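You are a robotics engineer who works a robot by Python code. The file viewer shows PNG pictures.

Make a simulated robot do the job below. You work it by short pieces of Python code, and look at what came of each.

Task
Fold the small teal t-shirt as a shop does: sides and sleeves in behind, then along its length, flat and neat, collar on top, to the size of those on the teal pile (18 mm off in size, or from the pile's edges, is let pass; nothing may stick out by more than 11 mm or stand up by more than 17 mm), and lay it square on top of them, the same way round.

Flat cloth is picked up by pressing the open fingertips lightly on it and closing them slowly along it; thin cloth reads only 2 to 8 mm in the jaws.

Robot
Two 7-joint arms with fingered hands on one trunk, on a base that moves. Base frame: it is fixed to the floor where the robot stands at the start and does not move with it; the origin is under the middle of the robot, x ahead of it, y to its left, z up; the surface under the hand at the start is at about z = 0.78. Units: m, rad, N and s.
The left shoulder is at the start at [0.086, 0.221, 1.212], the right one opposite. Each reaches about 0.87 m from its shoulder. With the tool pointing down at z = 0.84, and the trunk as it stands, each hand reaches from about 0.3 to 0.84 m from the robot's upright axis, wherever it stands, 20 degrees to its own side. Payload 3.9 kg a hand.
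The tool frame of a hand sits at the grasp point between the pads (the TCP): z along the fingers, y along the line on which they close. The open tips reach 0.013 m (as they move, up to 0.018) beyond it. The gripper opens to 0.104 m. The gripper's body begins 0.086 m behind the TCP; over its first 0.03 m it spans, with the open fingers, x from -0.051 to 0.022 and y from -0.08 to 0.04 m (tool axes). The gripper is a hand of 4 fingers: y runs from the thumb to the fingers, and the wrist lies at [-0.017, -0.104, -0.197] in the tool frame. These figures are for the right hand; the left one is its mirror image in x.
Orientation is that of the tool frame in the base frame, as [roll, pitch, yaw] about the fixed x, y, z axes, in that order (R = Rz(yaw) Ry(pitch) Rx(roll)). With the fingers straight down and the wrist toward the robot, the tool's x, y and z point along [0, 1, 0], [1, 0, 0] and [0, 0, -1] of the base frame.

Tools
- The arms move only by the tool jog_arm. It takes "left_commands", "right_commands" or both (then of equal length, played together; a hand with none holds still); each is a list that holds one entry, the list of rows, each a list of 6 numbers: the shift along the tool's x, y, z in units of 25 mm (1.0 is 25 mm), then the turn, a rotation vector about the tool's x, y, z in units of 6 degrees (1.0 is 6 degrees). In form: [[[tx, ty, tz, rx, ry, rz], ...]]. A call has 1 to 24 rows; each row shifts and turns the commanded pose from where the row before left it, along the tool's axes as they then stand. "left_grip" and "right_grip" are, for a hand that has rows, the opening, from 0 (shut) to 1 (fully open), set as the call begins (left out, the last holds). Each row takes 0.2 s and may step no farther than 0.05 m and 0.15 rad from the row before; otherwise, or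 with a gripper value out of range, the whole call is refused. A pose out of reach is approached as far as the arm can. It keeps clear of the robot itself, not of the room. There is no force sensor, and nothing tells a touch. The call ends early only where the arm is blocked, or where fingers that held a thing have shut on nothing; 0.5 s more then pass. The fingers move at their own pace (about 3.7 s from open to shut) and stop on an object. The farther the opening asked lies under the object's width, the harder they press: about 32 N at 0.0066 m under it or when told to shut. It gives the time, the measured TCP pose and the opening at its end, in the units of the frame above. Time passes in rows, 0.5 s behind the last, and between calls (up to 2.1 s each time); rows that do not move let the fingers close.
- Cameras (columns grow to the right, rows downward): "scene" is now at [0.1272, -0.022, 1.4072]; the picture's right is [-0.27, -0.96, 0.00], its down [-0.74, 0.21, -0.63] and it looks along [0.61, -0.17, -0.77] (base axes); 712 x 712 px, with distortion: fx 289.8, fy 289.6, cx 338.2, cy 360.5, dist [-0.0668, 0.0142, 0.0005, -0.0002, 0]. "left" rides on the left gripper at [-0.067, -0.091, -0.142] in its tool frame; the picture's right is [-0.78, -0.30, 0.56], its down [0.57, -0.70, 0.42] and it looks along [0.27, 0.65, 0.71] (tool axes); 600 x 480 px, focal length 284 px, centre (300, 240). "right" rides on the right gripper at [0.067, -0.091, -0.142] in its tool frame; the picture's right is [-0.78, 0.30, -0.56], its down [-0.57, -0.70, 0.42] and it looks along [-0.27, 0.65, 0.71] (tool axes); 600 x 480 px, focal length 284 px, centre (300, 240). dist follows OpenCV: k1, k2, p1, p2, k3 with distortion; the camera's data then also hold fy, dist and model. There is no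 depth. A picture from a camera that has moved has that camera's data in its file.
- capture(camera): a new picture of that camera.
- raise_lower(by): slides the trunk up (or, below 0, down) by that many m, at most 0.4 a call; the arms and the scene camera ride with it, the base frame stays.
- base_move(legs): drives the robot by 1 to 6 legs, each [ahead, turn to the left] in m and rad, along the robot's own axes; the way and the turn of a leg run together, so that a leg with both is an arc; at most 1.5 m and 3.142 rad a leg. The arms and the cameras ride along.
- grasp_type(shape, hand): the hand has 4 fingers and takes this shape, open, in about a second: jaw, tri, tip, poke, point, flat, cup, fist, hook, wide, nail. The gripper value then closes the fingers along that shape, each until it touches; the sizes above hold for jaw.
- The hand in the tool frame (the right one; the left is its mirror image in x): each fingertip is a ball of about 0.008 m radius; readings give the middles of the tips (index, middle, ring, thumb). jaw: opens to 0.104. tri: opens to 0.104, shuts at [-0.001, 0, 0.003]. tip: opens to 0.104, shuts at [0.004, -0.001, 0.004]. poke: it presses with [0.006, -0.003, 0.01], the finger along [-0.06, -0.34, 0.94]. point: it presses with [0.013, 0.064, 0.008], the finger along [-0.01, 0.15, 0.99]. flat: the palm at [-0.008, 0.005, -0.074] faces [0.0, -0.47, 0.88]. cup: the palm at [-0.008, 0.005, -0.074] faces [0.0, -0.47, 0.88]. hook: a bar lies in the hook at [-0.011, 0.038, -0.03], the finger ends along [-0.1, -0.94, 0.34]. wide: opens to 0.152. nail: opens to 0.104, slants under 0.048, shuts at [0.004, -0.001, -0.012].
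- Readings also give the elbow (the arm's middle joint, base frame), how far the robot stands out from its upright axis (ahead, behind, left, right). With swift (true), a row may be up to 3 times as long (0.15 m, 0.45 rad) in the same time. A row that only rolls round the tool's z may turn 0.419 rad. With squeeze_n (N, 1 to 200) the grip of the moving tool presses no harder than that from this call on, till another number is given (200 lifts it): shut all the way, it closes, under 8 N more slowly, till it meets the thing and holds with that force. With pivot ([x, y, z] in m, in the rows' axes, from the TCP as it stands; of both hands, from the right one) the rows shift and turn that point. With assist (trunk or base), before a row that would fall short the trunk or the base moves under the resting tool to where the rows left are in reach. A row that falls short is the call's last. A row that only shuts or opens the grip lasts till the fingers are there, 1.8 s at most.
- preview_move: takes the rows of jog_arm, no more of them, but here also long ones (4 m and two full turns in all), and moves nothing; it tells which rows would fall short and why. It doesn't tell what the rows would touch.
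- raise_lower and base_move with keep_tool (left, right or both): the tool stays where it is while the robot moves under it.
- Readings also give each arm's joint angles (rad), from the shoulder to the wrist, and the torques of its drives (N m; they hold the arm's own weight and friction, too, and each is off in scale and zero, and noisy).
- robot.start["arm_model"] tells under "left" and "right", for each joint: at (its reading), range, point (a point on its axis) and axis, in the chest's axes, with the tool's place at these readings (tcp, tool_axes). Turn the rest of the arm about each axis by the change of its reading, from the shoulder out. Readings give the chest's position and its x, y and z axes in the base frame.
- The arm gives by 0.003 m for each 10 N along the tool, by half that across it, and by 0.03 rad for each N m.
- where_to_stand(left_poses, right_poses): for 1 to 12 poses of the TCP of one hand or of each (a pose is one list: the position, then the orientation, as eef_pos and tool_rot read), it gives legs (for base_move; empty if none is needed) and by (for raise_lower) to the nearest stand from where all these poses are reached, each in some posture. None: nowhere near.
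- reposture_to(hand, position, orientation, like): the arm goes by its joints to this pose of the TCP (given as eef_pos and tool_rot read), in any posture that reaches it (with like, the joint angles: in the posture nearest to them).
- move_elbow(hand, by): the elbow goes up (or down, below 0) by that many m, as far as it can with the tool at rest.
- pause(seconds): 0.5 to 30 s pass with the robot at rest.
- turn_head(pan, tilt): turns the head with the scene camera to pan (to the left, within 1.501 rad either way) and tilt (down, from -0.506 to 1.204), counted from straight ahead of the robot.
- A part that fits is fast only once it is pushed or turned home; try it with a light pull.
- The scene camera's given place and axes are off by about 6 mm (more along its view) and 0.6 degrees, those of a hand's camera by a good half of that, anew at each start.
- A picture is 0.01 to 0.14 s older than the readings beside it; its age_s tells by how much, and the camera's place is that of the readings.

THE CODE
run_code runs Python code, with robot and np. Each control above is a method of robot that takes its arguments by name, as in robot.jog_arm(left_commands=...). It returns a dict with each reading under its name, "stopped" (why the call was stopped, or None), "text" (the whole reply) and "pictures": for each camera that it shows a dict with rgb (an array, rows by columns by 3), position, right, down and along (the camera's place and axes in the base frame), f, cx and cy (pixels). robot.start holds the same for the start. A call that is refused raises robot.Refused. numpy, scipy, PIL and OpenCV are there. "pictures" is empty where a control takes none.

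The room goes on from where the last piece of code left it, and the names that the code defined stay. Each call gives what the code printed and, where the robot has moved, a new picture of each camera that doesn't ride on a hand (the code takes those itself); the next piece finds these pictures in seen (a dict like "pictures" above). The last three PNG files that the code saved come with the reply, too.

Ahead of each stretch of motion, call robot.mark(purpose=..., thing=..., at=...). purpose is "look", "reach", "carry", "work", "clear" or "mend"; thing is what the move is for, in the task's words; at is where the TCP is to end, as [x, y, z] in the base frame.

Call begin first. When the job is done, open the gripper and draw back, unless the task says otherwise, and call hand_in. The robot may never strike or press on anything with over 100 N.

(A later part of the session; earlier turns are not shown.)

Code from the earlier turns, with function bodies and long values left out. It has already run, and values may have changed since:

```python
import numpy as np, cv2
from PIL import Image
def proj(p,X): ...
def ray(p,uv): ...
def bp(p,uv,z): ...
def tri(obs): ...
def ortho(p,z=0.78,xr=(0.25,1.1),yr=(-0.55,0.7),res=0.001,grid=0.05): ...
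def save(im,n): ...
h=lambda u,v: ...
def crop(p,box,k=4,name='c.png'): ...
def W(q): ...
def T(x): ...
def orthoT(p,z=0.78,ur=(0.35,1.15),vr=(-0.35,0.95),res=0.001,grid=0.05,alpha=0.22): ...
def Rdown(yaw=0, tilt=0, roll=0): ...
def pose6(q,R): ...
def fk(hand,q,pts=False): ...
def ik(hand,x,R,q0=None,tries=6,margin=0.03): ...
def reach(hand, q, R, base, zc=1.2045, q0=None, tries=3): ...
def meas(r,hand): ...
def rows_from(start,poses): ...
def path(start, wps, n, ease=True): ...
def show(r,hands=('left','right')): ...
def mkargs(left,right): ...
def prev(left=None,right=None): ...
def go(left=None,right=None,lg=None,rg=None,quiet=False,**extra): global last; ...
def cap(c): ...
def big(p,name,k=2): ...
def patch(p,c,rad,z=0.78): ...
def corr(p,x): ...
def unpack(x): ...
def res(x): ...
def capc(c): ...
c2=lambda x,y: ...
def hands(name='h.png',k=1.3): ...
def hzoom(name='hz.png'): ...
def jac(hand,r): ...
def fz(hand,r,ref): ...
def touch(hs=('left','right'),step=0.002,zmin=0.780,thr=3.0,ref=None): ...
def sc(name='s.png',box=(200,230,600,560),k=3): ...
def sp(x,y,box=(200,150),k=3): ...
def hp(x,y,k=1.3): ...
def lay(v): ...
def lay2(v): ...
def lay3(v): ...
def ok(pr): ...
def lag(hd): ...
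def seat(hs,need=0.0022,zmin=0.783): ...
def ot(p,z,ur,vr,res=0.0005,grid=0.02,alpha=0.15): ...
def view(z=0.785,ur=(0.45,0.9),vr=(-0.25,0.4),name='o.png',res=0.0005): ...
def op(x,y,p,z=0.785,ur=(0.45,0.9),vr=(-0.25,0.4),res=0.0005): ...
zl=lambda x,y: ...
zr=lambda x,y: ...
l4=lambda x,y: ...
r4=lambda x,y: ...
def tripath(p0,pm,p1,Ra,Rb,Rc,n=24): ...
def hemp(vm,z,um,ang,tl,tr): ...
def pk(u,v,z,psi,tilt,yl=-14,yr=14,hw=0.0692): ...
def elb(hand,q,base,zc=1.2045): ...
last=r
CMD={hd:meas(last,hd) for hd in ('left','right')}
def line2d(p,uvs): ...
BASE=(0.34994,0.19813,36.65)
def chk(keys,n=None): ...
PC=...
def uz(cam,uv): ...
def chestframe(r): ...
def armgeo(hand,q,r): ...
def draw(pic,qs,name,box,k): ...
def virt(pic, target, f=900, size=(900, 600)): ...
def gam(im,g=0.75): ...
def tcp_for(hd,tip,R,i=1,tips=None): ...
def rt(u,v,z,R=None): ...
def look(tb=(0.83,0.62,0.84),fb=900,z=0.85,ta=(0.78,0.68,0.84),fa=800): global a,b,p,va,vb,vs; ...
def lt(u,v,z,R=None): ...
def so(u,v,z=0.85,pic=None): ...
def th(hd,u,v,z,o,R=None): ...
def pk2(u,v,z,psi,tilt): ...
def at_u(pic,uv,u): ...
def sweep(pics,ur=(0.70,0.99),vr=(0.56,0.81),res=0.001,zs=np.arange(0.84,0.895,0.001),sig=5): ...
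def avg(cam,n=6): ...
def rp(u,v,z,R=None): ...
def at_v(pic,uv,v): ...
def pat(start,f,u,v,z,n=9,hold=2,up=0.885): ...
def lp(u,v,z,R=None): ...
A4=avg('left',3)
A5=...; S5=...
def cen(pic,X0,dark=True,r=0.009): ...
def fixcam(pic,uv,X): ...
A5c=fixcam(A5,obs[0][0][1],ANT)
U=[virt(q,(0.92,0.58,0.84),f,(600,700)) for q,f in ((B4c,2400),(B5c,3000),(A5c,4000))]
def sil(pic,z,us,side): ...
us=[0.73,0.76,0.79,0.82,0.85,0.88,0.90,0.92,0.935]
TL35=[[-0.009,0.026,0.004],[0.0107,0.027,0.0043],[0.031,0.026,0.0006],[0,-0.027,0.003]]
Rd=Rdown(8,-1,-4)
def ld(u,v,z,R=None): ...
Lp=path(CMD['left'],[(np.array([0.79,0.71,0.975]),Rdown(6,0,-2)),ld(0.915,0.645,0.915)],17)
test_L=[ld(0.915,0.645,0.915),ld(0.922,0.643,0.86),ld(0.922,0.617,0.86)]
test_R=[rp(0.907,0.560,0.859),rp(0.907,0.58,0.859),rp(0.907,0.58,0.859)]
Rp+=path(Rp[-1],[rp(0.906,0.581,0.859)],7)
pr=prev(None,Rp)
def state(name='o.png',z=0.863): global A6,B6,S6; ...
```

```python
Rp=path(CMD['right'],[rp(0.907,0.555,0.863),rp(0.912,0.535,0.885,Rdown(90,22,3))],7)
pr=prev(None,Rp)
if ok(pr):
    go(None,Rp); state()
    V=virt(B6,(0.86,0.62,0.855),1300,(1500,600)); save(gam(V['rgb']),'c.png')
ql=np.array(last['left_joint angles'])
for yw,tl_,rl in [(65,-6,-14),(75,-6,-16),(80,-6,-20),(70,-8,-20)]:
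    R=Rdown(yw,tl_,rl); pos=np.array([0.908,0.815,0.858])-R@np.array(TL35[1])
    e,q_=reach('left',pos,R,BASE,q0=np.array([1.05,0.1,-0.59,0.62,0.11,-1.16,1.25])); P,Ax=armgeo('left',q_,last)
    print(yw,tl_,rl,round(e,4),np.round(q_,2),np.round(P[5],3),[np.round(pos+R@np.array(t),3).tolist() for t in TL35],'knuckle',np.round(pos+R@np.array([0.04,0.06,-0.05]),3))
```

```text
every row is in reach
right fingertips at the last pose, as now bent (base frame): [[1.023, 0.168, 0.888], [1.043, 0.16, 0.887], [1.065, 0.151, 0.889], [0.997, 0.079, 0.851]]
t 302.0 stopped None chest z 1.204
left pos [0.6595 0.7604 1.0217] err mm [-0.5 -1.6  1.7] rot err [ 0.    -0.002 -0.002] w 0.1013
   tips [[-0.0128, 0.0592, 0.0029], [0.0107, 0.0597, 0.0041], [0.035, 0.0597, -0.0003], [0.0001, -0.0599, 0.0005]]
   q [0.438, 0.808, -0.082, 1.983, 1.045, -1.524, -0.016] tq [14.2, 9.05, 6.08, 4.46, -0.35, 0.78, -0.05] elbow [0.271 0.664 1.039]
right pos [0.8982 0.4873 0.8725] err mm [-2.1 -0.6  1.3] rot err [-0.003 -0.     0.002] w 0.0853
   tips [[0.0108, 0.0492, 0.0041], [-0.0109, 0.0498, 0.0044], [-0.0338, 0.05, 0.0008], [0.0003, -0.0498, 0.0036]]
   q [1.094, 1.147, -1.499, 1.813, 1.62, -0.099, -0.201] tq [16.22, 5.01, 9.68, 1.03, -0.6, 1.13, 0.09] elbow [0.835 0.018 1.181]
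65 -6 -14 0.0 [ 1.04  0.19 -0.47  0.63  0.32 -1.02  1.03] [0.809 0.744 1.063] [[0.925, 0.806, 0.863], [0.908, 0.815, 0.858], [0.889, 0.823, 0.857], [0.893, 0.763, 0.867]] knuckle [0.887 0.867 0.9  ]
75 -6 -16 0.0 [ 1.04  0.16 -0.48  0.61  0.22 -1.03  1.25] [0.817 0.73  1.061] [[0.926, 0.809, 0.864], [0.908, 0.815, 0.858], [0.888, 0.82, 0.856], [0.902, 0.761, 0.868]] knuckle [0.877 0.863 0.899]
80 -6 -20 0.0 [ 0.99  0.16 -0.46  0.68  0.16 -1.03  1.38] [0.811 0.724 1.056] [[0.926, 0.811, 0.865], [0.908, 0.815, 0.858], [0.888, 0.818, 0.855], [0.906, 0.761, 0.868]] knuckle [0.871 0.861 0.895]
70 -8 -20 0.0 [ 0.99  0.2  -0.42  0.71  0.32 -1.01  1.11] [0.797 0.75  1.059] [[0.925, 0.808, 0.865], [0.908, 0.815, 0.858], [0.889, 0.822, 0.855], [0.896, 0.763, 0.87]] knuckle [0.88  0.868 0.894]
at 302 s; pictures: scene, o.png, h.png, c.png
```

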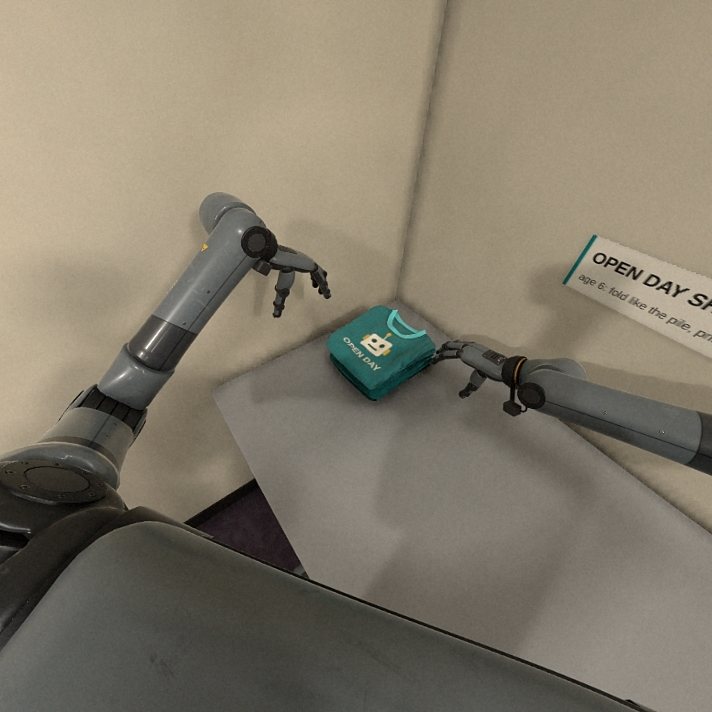

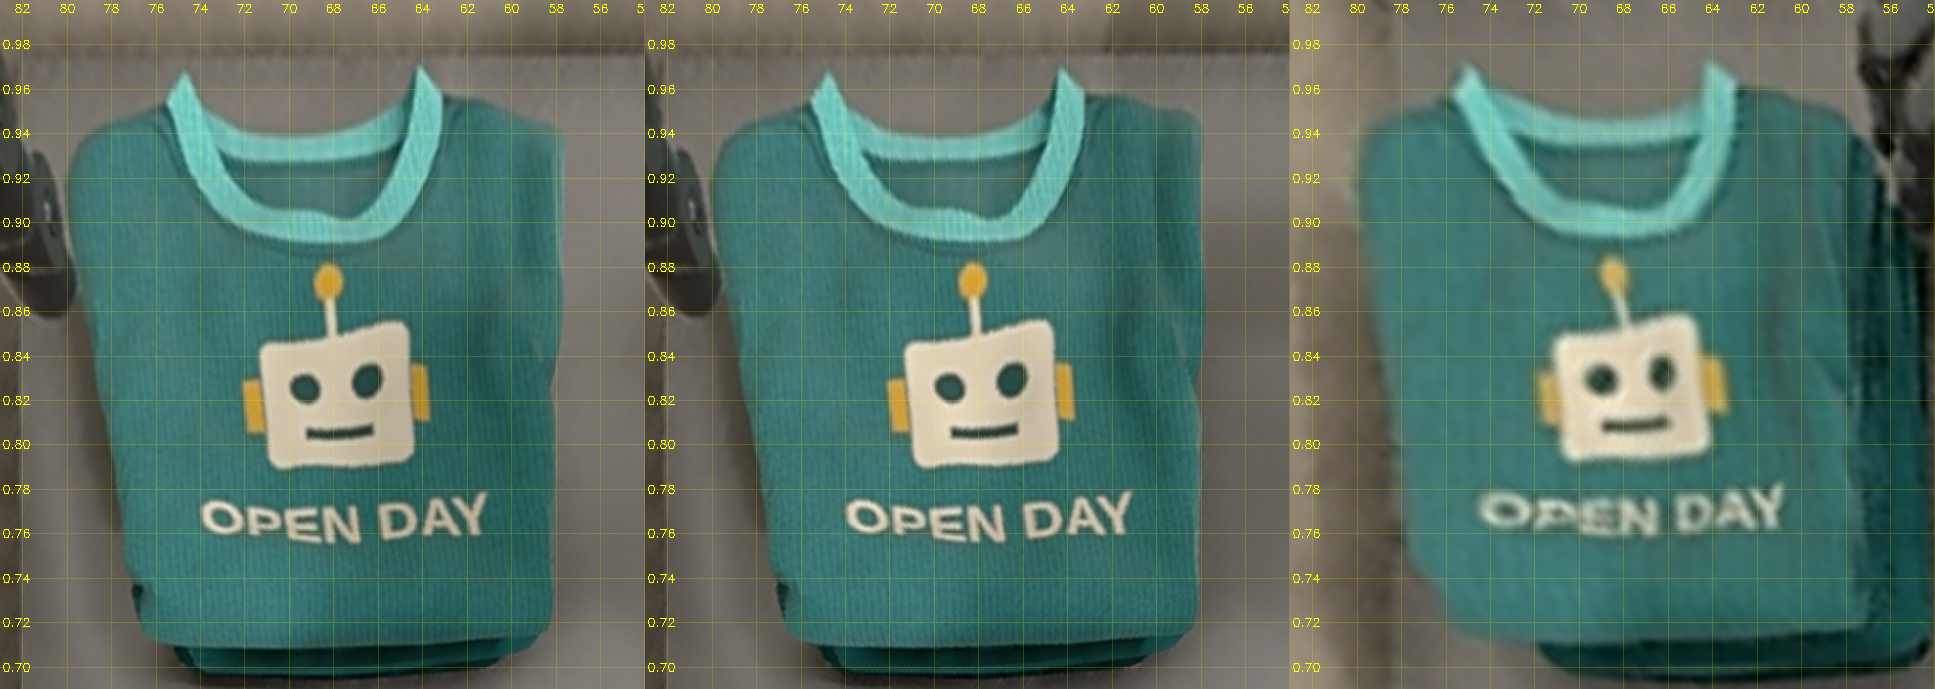

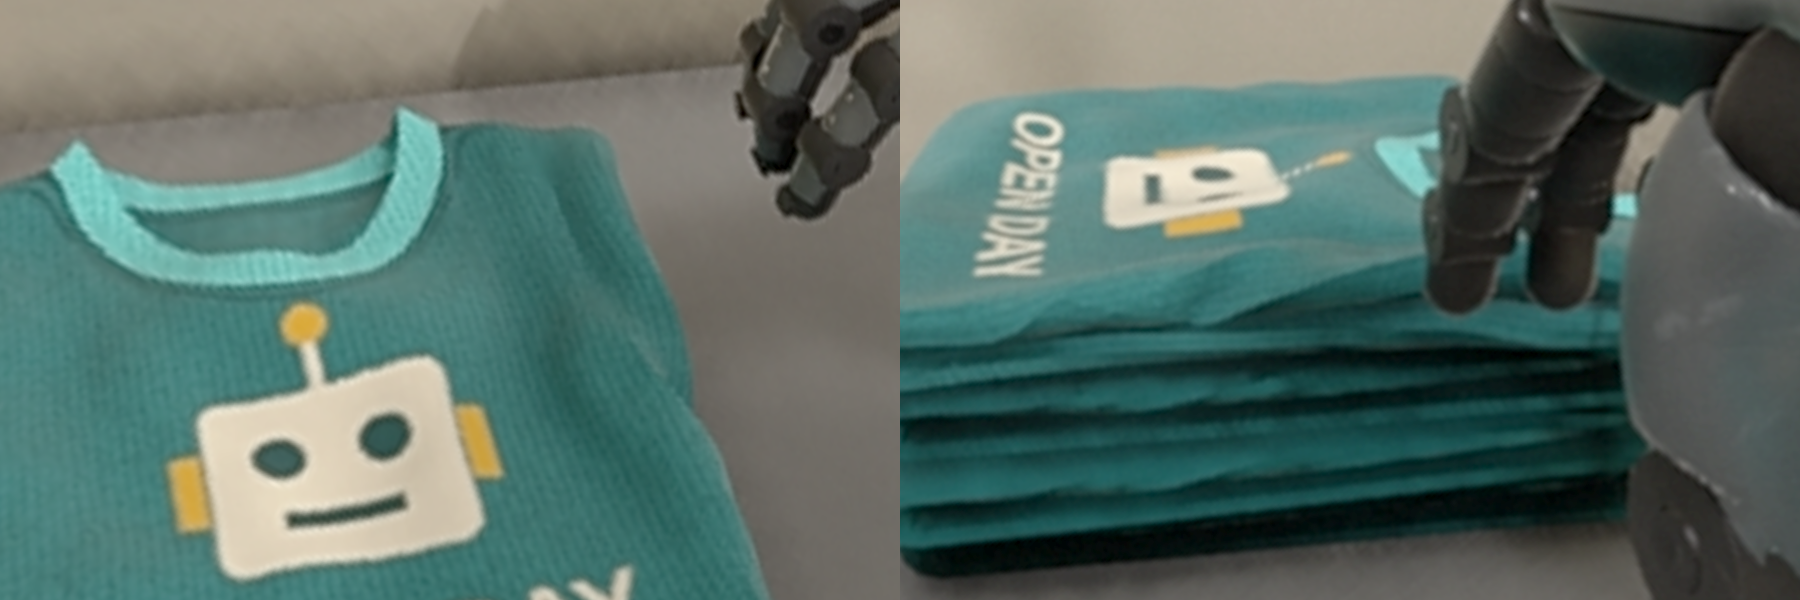

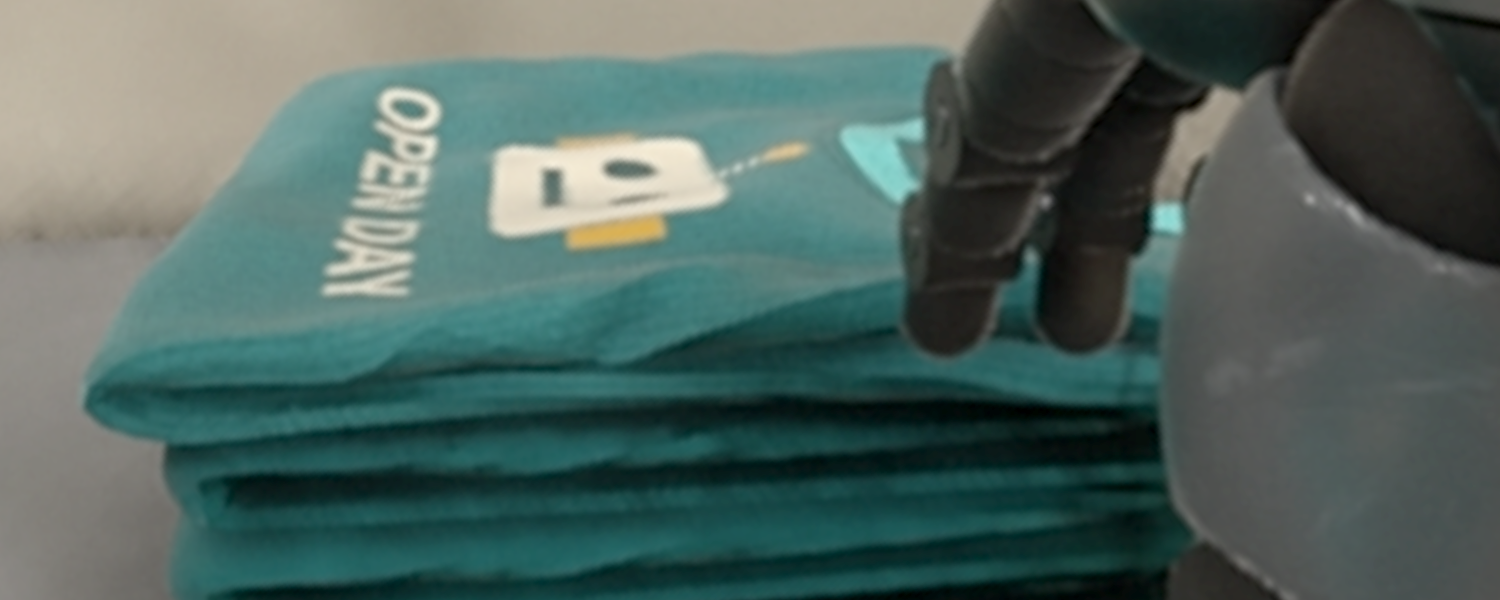

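```python
TL25=[[-0.009,0.0205,0.004],[0.011,0.0208,0.004],[0.031,0.0205,0.0],[0,-0.0218,0.003]]
Rc_=Rdown(84,-1,-15)
def lc(u,v,z,R=None):
    R=Rc_ if R is None else R
    return (np.array([u,v,z])-R@np.array(TL25[1]),R)
k=lc(0.905,0.812,0.859)
e,q_=reach('left',k[0],k[1],BASE,q0=np.array([1.05,0.1,-0.59,0.62,0.11,-1.16,1.25])); P,Ax=armgeo('left',q_,last)
print(round(e,4),np.round(q_,2),np.round(P[5],3),[np.round(k[0]+k[1]@np.array(t),3).tolist() for t in TL25],'knuckle',np.round(k[0]+k[1]@np.array([0.04,0.055,-0.05]),3))
Lp=path(CMD['left'],[(np.array([0.79,0.762,0.985]),Rdown(42,0,-7)),lc(0.897,0.806,0.915,Rdown(78,-1,-14)),lc(0.905,0.812,0.885)],20)
Rp=path(CMD['right'],[(np.array([0.925,0.455,0.868]),Rdown(88,30,0))],10); Rp+=[Rp[-1]]*10
for kk in Lp[::3]: print(np.round(kk[0]+kk[1]@np.array([0.045,0.07,-0.03]),3))
pr=prev(Lp,Rp)
e,qr=reach('right',Rp[-1][0],Rp[-1][1],BASE,q0=np.array(last['right_joint angles'])); P,Ax=armgeo('right',qr,last); print(e,np.round(qr,2),np.round(P[3],2),np.round(P[5],2),np.round(P[5]-0.1*Ax[5],2),np.round(P[5]+0.045*Ax[5],2))
```

```text
0.0 [ 1.09  0.11 -0.57  0.5   0.09 -1.05  1.53] [0.834 0.701 1.053] [[0.924, 0.81, 0.864], [0.905, 0.812, 0.859], [0.885, 0.814, 0.858], [0.911, 0.769, 0.864]] knuckle [0.867 0.851 0.903]
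[0.734 0.814 1.049]
[0.758 0.825 1.041]
[0.787 0.837 1.026]
[0.815 0.846 1.005]
[0.846 0.855 0.98 ]
[0.865 0.862 0.95 ]
[0.869 0.865 0.918]
every row is in reach
left fingertips at the last pose, as now bent (base frame): [[1.177, 0.442, 0.893], [1.158, 0.453, 0.886], [1.137, 0.464, 0.884], [1.111, 0.342, 0.894]]
right fingertips at the last pose, as now bent (base frame): [[1.034, 0.126, 0.89], [1.054, 0.118, 0.891], [1.074, 0.107, 0.894], [1.009, 0.042, 0.842]]
5.665828392421897e-06 [ 1.13  1.21 -1.71  1.8   1.33  0.24  0.04] [0.83 0.   1.19] [0.94 0.27 0.99] [0.84 0.27 0.98] [0.98 0.27 0.99]
at 302 s; pictures: scene
```

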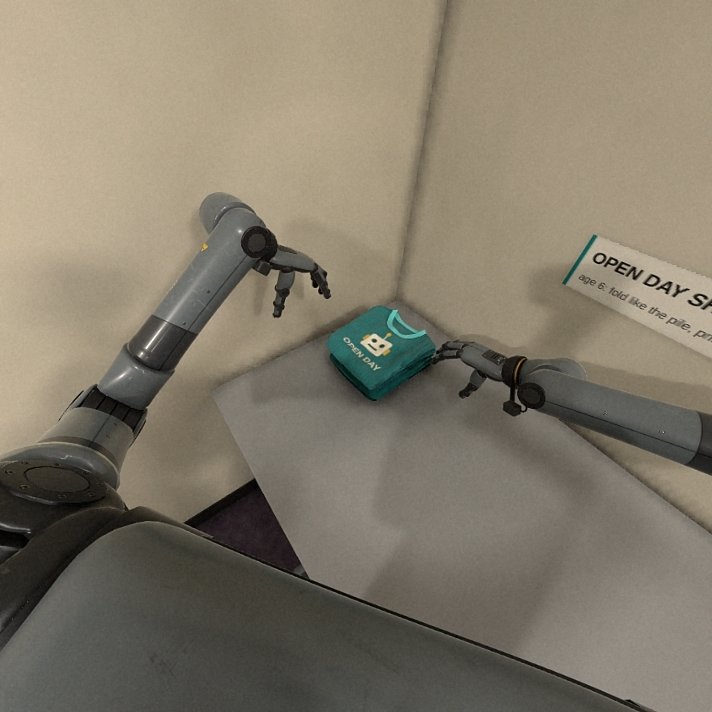

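```python
Lp=path(CMD['left'],[(np.array([0.79,0.755,0.985]),Rdown(42,0,-7)),lc(0.895,0.802,0.915,Rdown(78,-1,-14)),lc(0.905,0.812,0.882)],20)
pr=prev(Lp,Rp)
if ok(pr):
    robot.mark(purpose='mend',thing='left shoulder of the small teal t-shirt',at=list(W(lc(0.905,0.796,0.859)[0])))
    go(Lp,Rp,lg=0.25)
    A7,B7=avg('left',2),avg('right',3)
    save(gam(np.array(Image.fromarray(A7['rgb']).resize((1200,960),Image.BICUBIC))),'h.png')
    save(gam(virt(B7,(0.83,0.68,0.85),1700,(1600,600))['rgb']),'c.png')
    save(gam(ot(A7,0.86,(0.8,1.0),(0.62,0.85),0.0003),0.85),'o.png')
```

```text
every row is in reach
left fingertips at the last pose, as now bent (base frame): [[1.177, 0.442, 0.89], [1.158, 0.453, 0.883], [1.137, 0.464, 0.881], [1.111, 0.342, 0.891]]
right fingertips at the last pose, as now bent (base frame): [[1.034, 0.126, 0.89], [1.054, 0.118, 0.891], [1.074, 0.107, 0.894], [1.009, 0.042, 0.842]]
t 306.4 stopped None chest z 1.204
left pos [0.9124 0.7881 0.8912] err mm [ 0.1 -2.3  2.1] rot err [ 0.001  0.004 -0.004] w 0.0259
   tips [[-0.0088, 0.0207, 0.0039], [0.0104, 0.0213, 0.0029], [0.0313, 0.0202, 0.0002], [0.0011, -0.0223, 0.0033]]
   q [1.059, 0.147, -0.571, 0.651, 0.103, -1.157, 1.515] tq [21.63, 5.56, 1.79, 5.76, -1.02, 0.47, -0.03] elbow [0.511 0.567 1.085]
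right pos [0.924  0.4539 0.8695] err mm [-1.  -1.1  1.5] rot err [-0.002 -0.002 -0.001] w 0.0853
   tips [[0.0108, 0.0492, 0.0041], [-0.0109, 0.0498, 0.0044], [-0.0338, 0.05, 0.0008], [0.0003, -0.0498, 0.0036]]
   q [0.668, 1.164, -1.004, 1.806, 1.922, -0.194, -0.745] tq [14.54, 5.87, 9.93, 2.79, -0.25, 0.91, 0.02] elbow [ 0.805 -0.035  1.123]
at 306 s; pictures: scene, h.png, c.png, o.png
```

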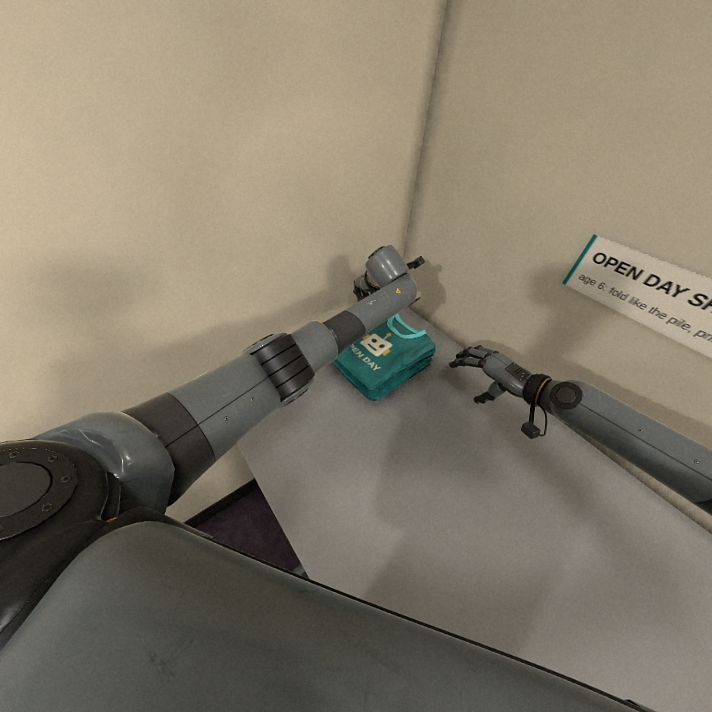

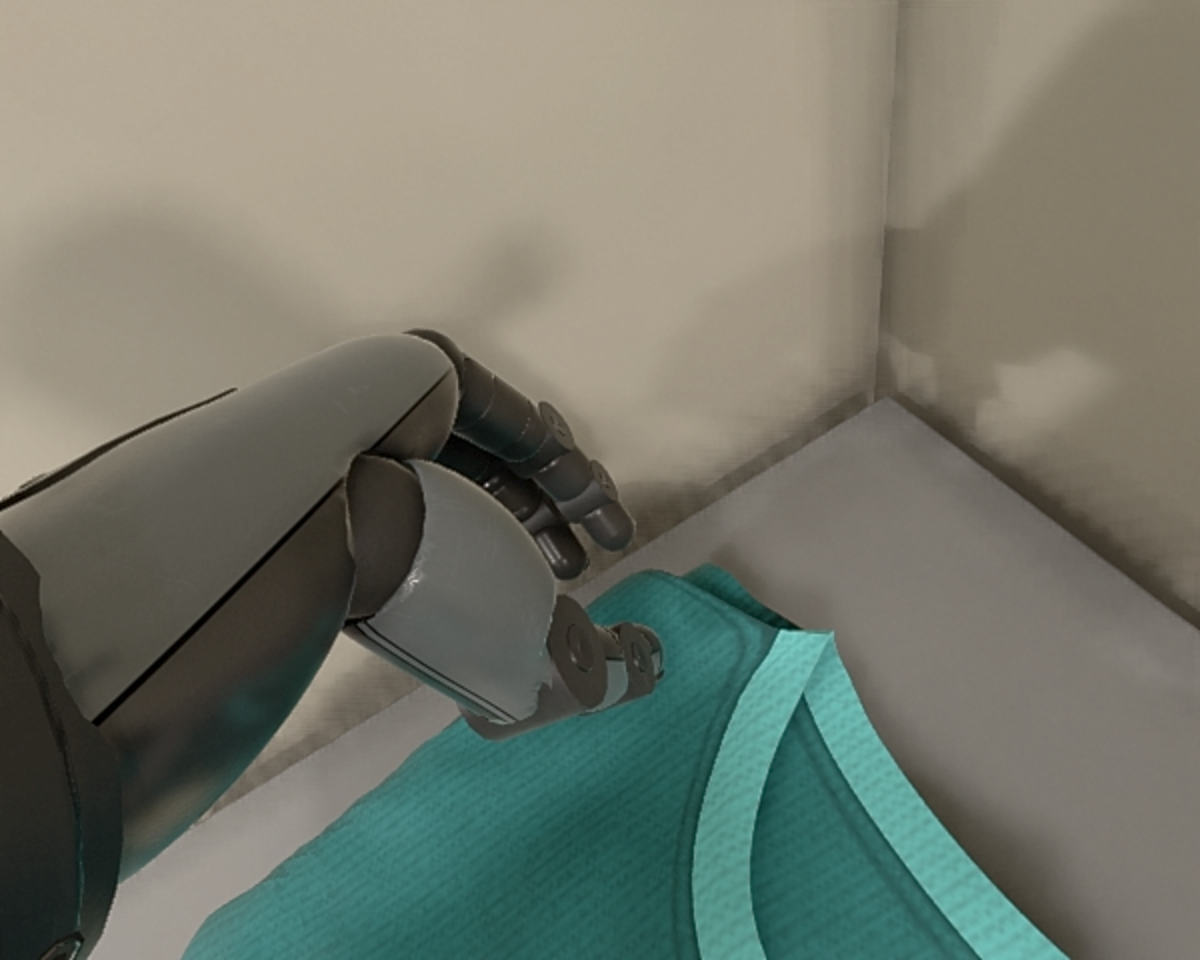

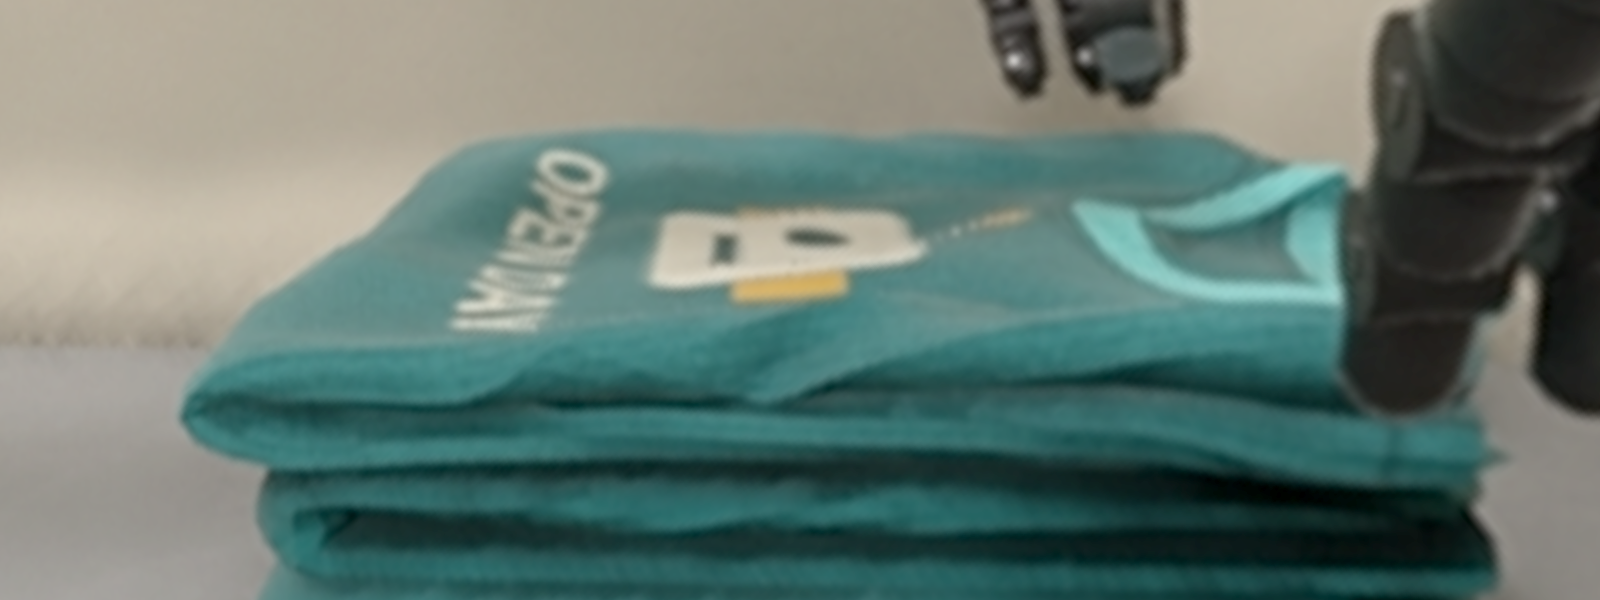

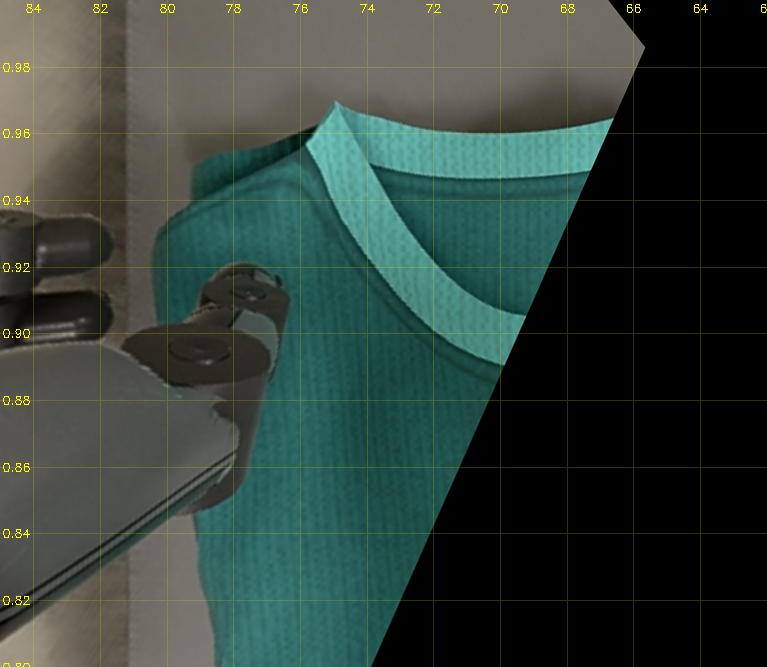

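```python
Q4=virt(A4,(0.945,0.775,0.858),2200,(800,700)); Q7=virt(A7,(0.945,0.775,0.858),1900,(800,700))
save(gam(np.hstack([Q4['rgb'],Q7['rgb']])),'h.png'); print(T(A4['position']),T(A7['position']))
X,e=tri([(A5c,proj(A5,W([0.968,0.7475,0.863]))),(S5,proj(S5,W([0.9725,0.7505,0.862]))),(B7,proj(B7,W(at_v(virt(B7,(0.83,0.68,0.85),1700,(1600,600)),(1345,168),0.747))))]); print(T(X),e)
```

```text
[0.90325643 0.63371606 1.067901  ] [0.93266119 0.69642942 1.04564862]
[0.96774671 0.74703428 0.86786452] [array([-0.2, -1. ]), array([-0.1, -0.4]), array([-1.3,  0.5])]
at 306 s; pictures: h.png
```

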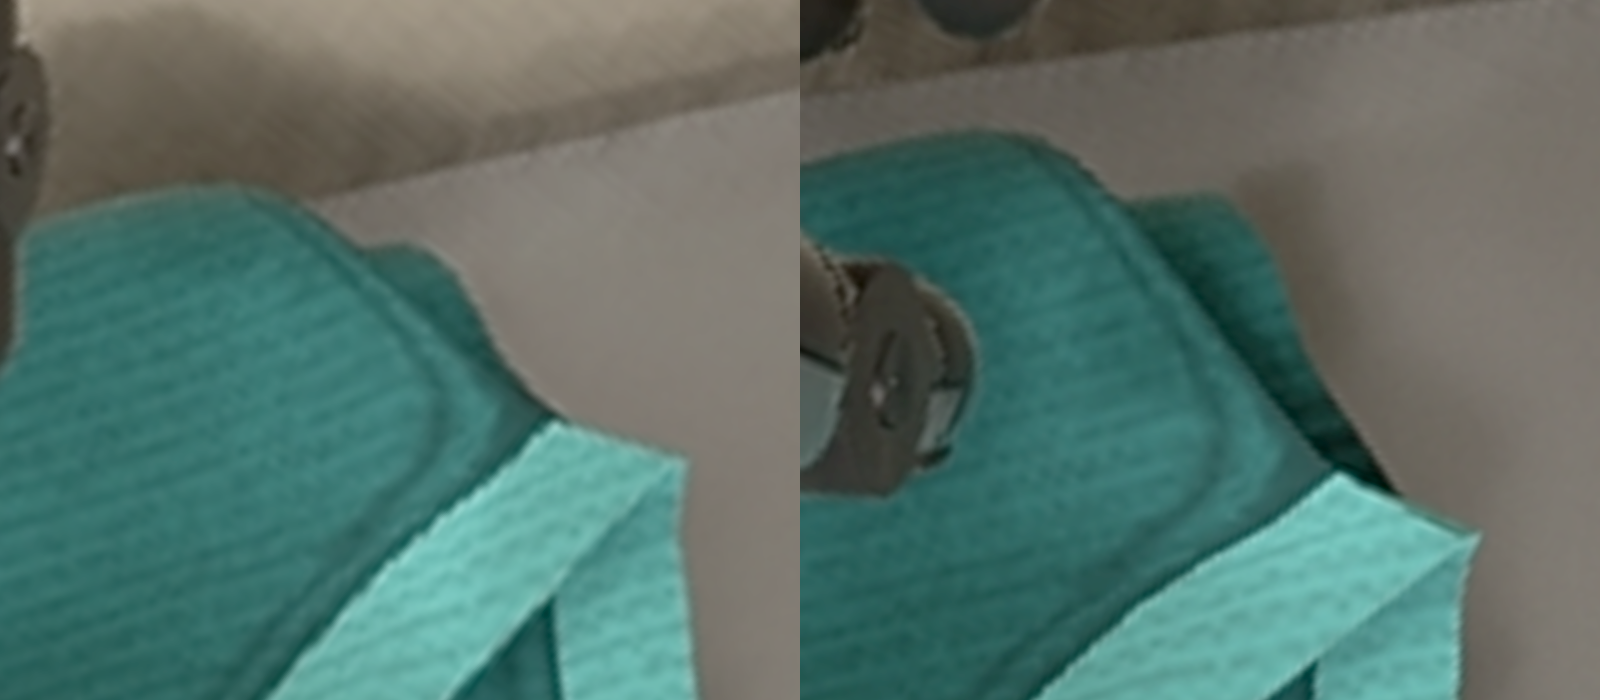

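```python
TIP=W([0.9675,0.747,0.866])
Q4c=fixcam(Q4,(686,461),TIP); Q7c=fixcam(Q7,(681,535),TIP)
for k,o in {'hem corner':[(Q4c,(437,255)),(Q7c,(432,199))],'hem dip':[(Q4c,(500,355)),(Q7c,(505,350))],'shoulder seam end':[(Q4c,(245,190)),(Q7c,(222,140))],'collar base':[(Q4c,(556,422)),(Q7c,(540,474))]}.items():
    X,e=tri(o); print(k,np.round(T(X),4),np.round(e,1).tolist())
for z in (0.848,0.854,0.86): print(z,'hem edge',np.round(T(bp(Q7c,[(380,198)],z))[0],4),np.round(T(bp(Q4c,[(395,244)],z))[0],4),'top edge',np.round(T(bp(Q7c,[(150,132)],z))[0],4),np.round(T(bp(Q4c,[(180,186)],z))[0],4))
```

```text
shift [-1.4  0.4 -0.2]
shift [-1.2 -0.7 -0.4]
hem corner [0.9524 0.7949 0.8493] [[-13.7, -4.7], [14.1, 6.8]]
hem dip [0.9555 0.7742 0.8536] [[-0.9, -0.2], [1.0, 0.3]]
shoulder seam end [0.9293 0.7943 0.8708] [[-10.5, -5.0], [11.1, 6.6]]
collar base [0.9549 0.7546 0.8681] [[-2.0, -0.3], [2.2, 0.7]]
0.848 hem edge [0.9451 0.7978 0.848 ] [0.9496 0.7978 0.848 ] top edge [0.9195 0.8107 0.848 ] [0.9257 0.8147 0.848 ]
0.854 hem edge [0.9447 0.7946 0.854 ] [0.9483 0.7933 0.854 ] top edge [0.9199 0.8072 0.854 ] [0.9251 0.8098 0.854 ]
0.86 hem edge [0.9443 0.7915 0.86  ] [0.947  0.7889 0.86  ] top edge [0.9203 0.8037 0.86  ] [0.9244 0.8048 0.86  ]
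at 306 s; pictures: none, as the robot has not moved
```

```python
print({k:(np.round(T(v[0]),4)) for k,v in CMD.items()})
state()
```

```text
{'left': array([0.5554, 1.0717, 0.8891]), 'right': array([0.6912, 0.7648, 0.868 ])}
at 306 s; pictures: o.png, h.png
```

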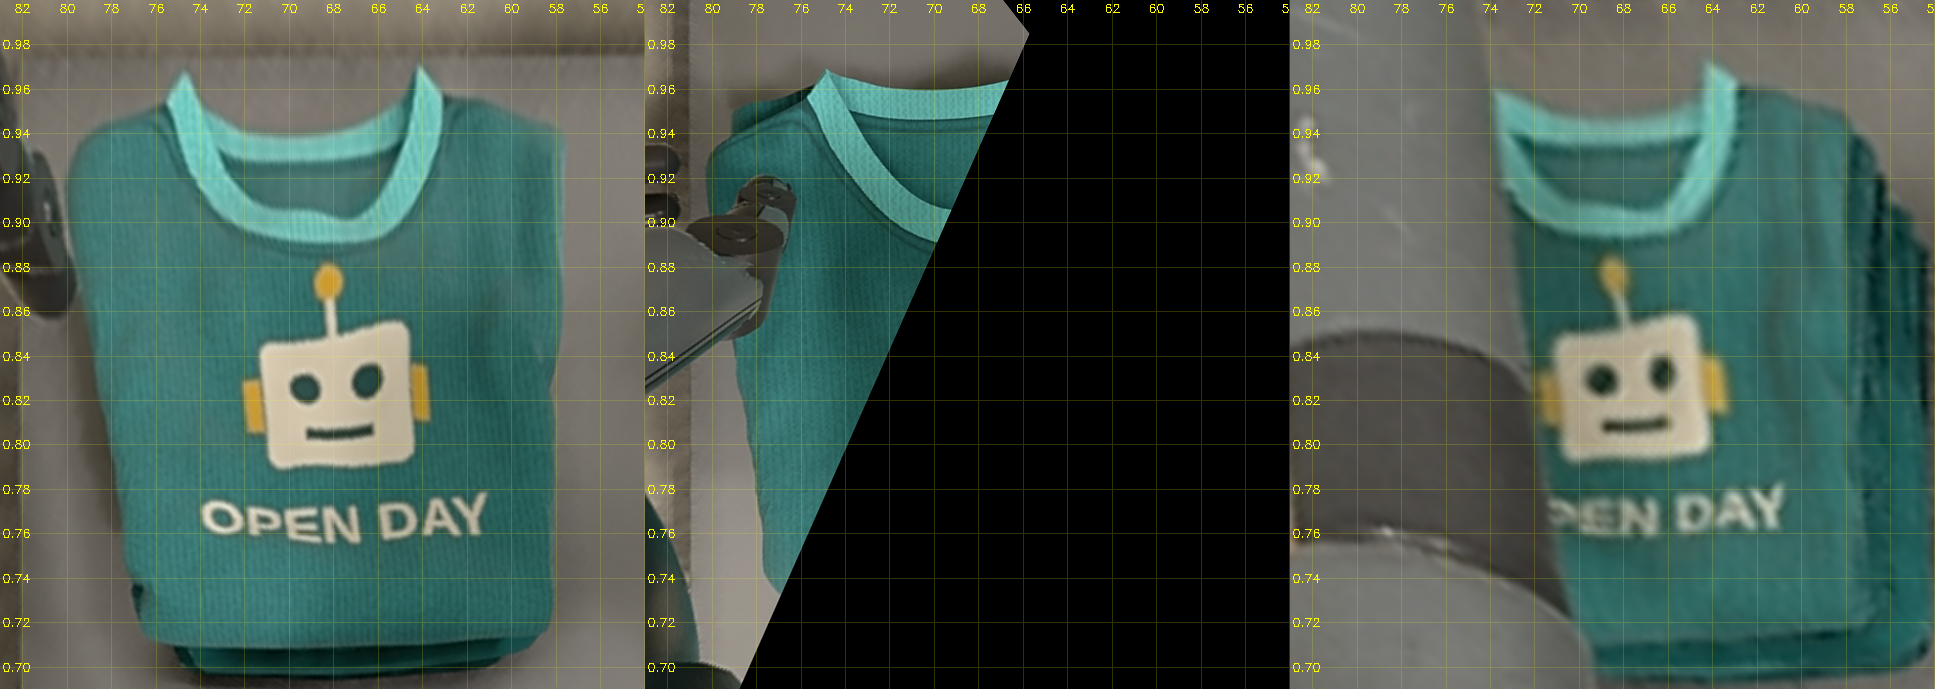

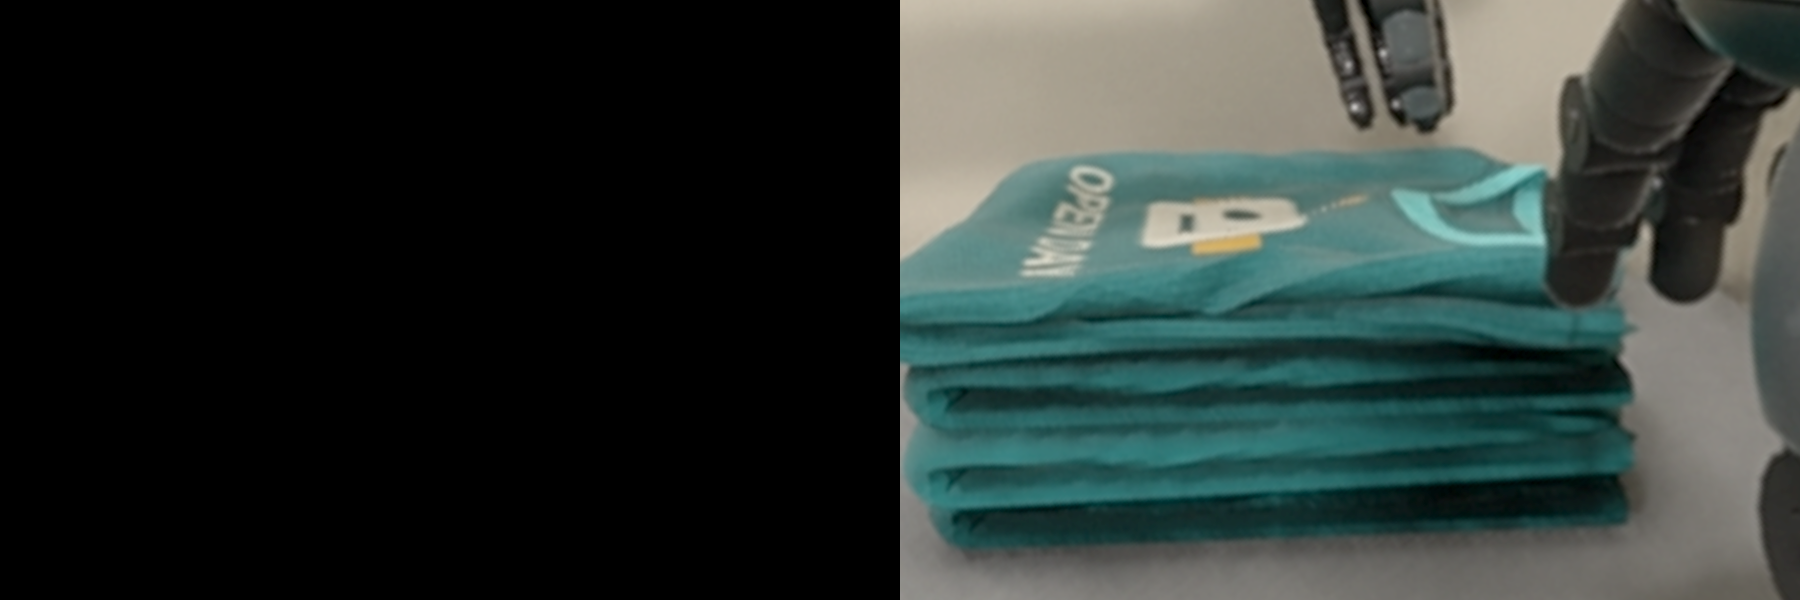

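```python
print(TL25, T(A6['position']))
p,R=lc(0.91,0.812,0.857)
for t in TL25: print(np.round(p+R@np.array(t),4))
save(gam(cv2.resize(A6['rgb'],None,fx=2,fy=2,interpolation=cv2.INTER_CUBIC)),'a.png')
print({k:last[k] for k in last if k not in('text','pictures')})
```

```text
[[-0.009, 0.0205, 0.004], [0.011, 0.0208, 0.004], [0.031, 0.0205, 0.0], [0, -0.0218, 0.003]] [0.93266119 0.69642942 1.04564862]
[0.9292 0.8097 0.8622]
[0.91  0.812 0.857]
[0.8897 0.8139 0.8557]
[0.9157 0.7686 0.8615]
{'stopped': None, 't': 306.4, 'left_eef_pos': [1.1391, 0.3949, 0.8912], 'left_tool_rot': [-3.125, 0.258, 2.654], 'left_gripper_width': 0.0259, 'left_shape': 'jaw', 'left_fingertips': [[-0.0088, 0.0207, 0.0039], [0.0104, 0.0213, 0.0029], [0.0313, 0.0202, 0.0002], [0.0011, -0.0223, 0.0033]], 'left_joint angles': [1.059, 0.147, -0.571, 0.651, 0.103, -1.157, 1.515], 'left_joint torques': [21.63, 5.56, 1.79, 5.76, -1.02, 0.47, -0.03], 'left_elbow': [0.6841, 0.3381, 1.085], 'right_eef_pos': [1.0263, 0.0801, 0.8695], 'right_tool_rot': [2.62, 0.002, 2.727], 'right_gripper_width': 0.0853, 'right_shape': 'jaw', 'right_fingertips': [[0.0108, 0.0492, 0.0041], [-0.0109, 0.0498, 0.0044], [-0.0338, 0.05, 0.0008], [0.0003, -0.0498, 0.0036]], 'right_joint angles': [0.668, 1.164, -1.004, 1.806, 1.922, -0.194, -0.745], 'right_joint torques': [14.54, 5.87, 9.93, 2.79, -0.25, 0.91, 0.02], 'right_elbow': [0.7351, -0.33, 1.1231], "left joints allow a turn about the tool's z of": [1.571, -0.175], "right joints allow a turn about the tool's z of": [0.0, -2.967], 'trunk travel left (down, up)': [-0.657, 0.283], 'robot x, y, heading': [0.3983, 0.0547, 0.261], 'stands out': [0.84, 0.24, 0.29, 0.53], 'chest position': [0.4002, 0.0571, 1.204], 'chest axes': [[0.9657, 0.2595, -0.0003], [-0.2595, 0.9657, 0.0003], [0.0003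, -0.0002, 1.0]], 'head pan, tilt': [0.3, 0.85]}
at 306 s; pictures: a.png
```

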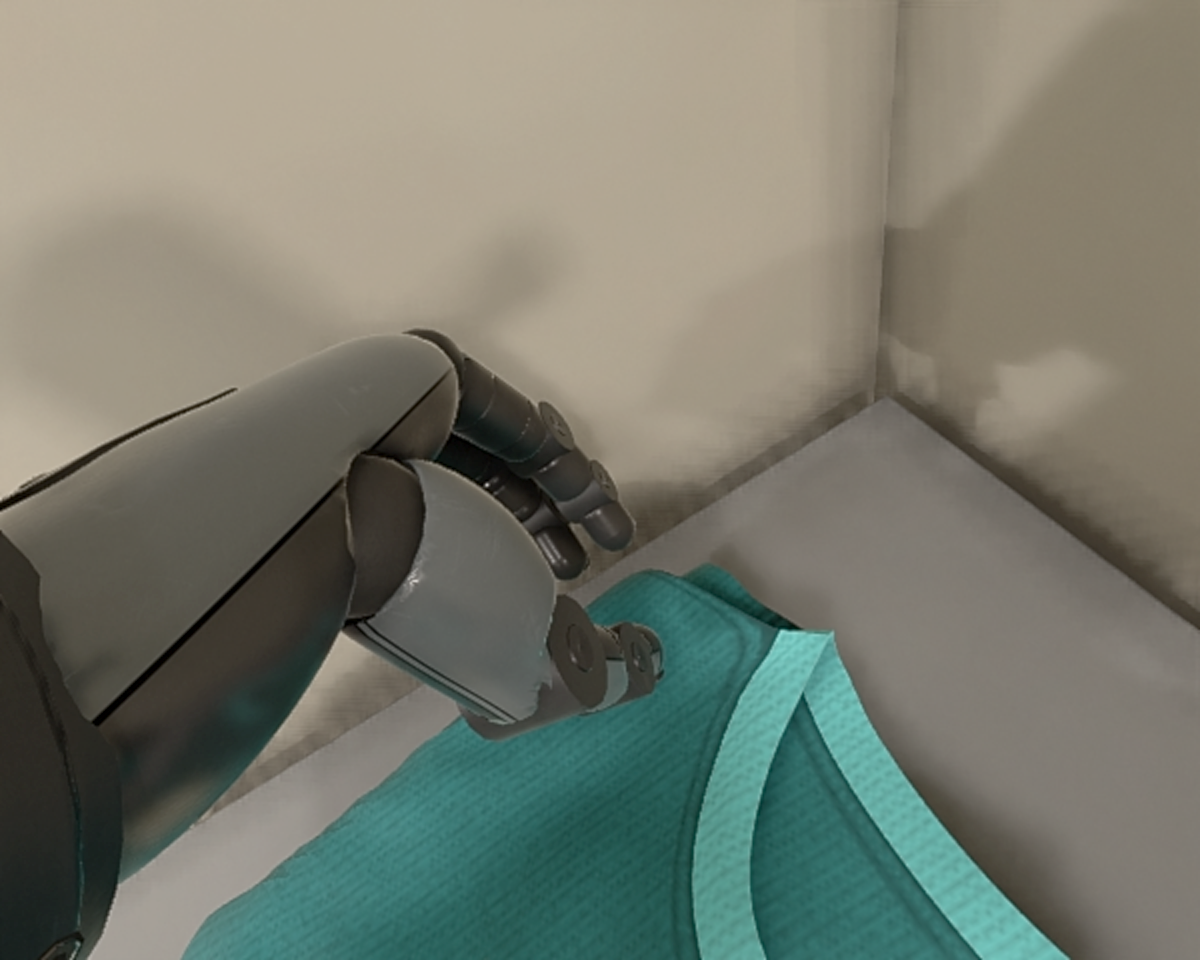

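```python
robot.mark(purpose='work',thing='small teal t-shirt',at=list(W(lc(0.912,0.793,0.858)[0])))
L=path(CMD['left'],[lc(0.910,0.815,0.868),lc(0.912,0.812,0.858)],4)
L+=path(L[-1],[lc(0.912,0.793,0.858)],6)
pr=prev(L,None); print(ok(pr))
go(L,None,lg=0.25)
A7=avg('left',3);B7=avg('right',2)
save(np.hstack([gam(ot(A6,0.86,(0.80,1.0),(0.68,0.84),0.0003),0.85),gam(ot(A7,0.86,(0.80,1.0),(0.68,0.84),0.0003),0.85)]),'o.png')
save(np.vstack([gam(virt(B6,(0.86,0.70,0.855),1700,(1400,500))['rgb']),gam(virt(B7,(0.86,0.70,0.855),1700,(1400,500))['rgb'])]),'h.png')
save(gam(cv2.resize(A7['rgb'],None,fx=2,fy=2,interpolation=cv2.INTER_CUBIC)),'a.png')
```

```text
every row is in reach
left fingertips at the last pose, as now bent (base frame): [[1.157, 0.389, 0.865], [1.139, 0.398, 0.861], [1.121, 0.408, 0.859], [1.128, 0.356, 0.864]]
True
t 308.7 stopped None chest z 1.204
left pos [0.9184 0.7699 0.8671] err mm [-0.9 -1.5  2. ] rot err [ 0.003  0.003 -0.004] w 0.0259
   tips [[-0.0088, 0.0207, 0.0039], [0.0104, 0.0213, 0.0029], [0.0313, 0.0202, 0.0002], [0.0011, -0.0223, 0.0033]]
   q [1.058, 0.098, -0.599, 0.586, 0.077, -1.112, 1.566] tq [22.08, 3.96, 1.7, 5.62, -0.91, 0.36, -0.04] elbow [0.516 0.553 1.081]
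right pos [0.9237 0.454  0.8696] err mm [-1.3 -1.   1.6] rot err [-0.002  0.    -0.001] w 0.0853
   tips [[0.0108, 0.0492, 0.0041], [-0.0109, 0.0498, 0.0044], [-0.0338, 0.05, 0.0008], [0.0003, -0.0498, 0.0036]]
   q [0.668, 1.164, -1.004, 1.806, 1.922, -0.194, -0.745] tq [15.2, 6.1, 9.9, 3.04, -0.36, 0.99, 0.11] elbow [ 0.805 -0.035  1.123]
at 309 s; pictures: scene, o.png, h.png, a.png
```

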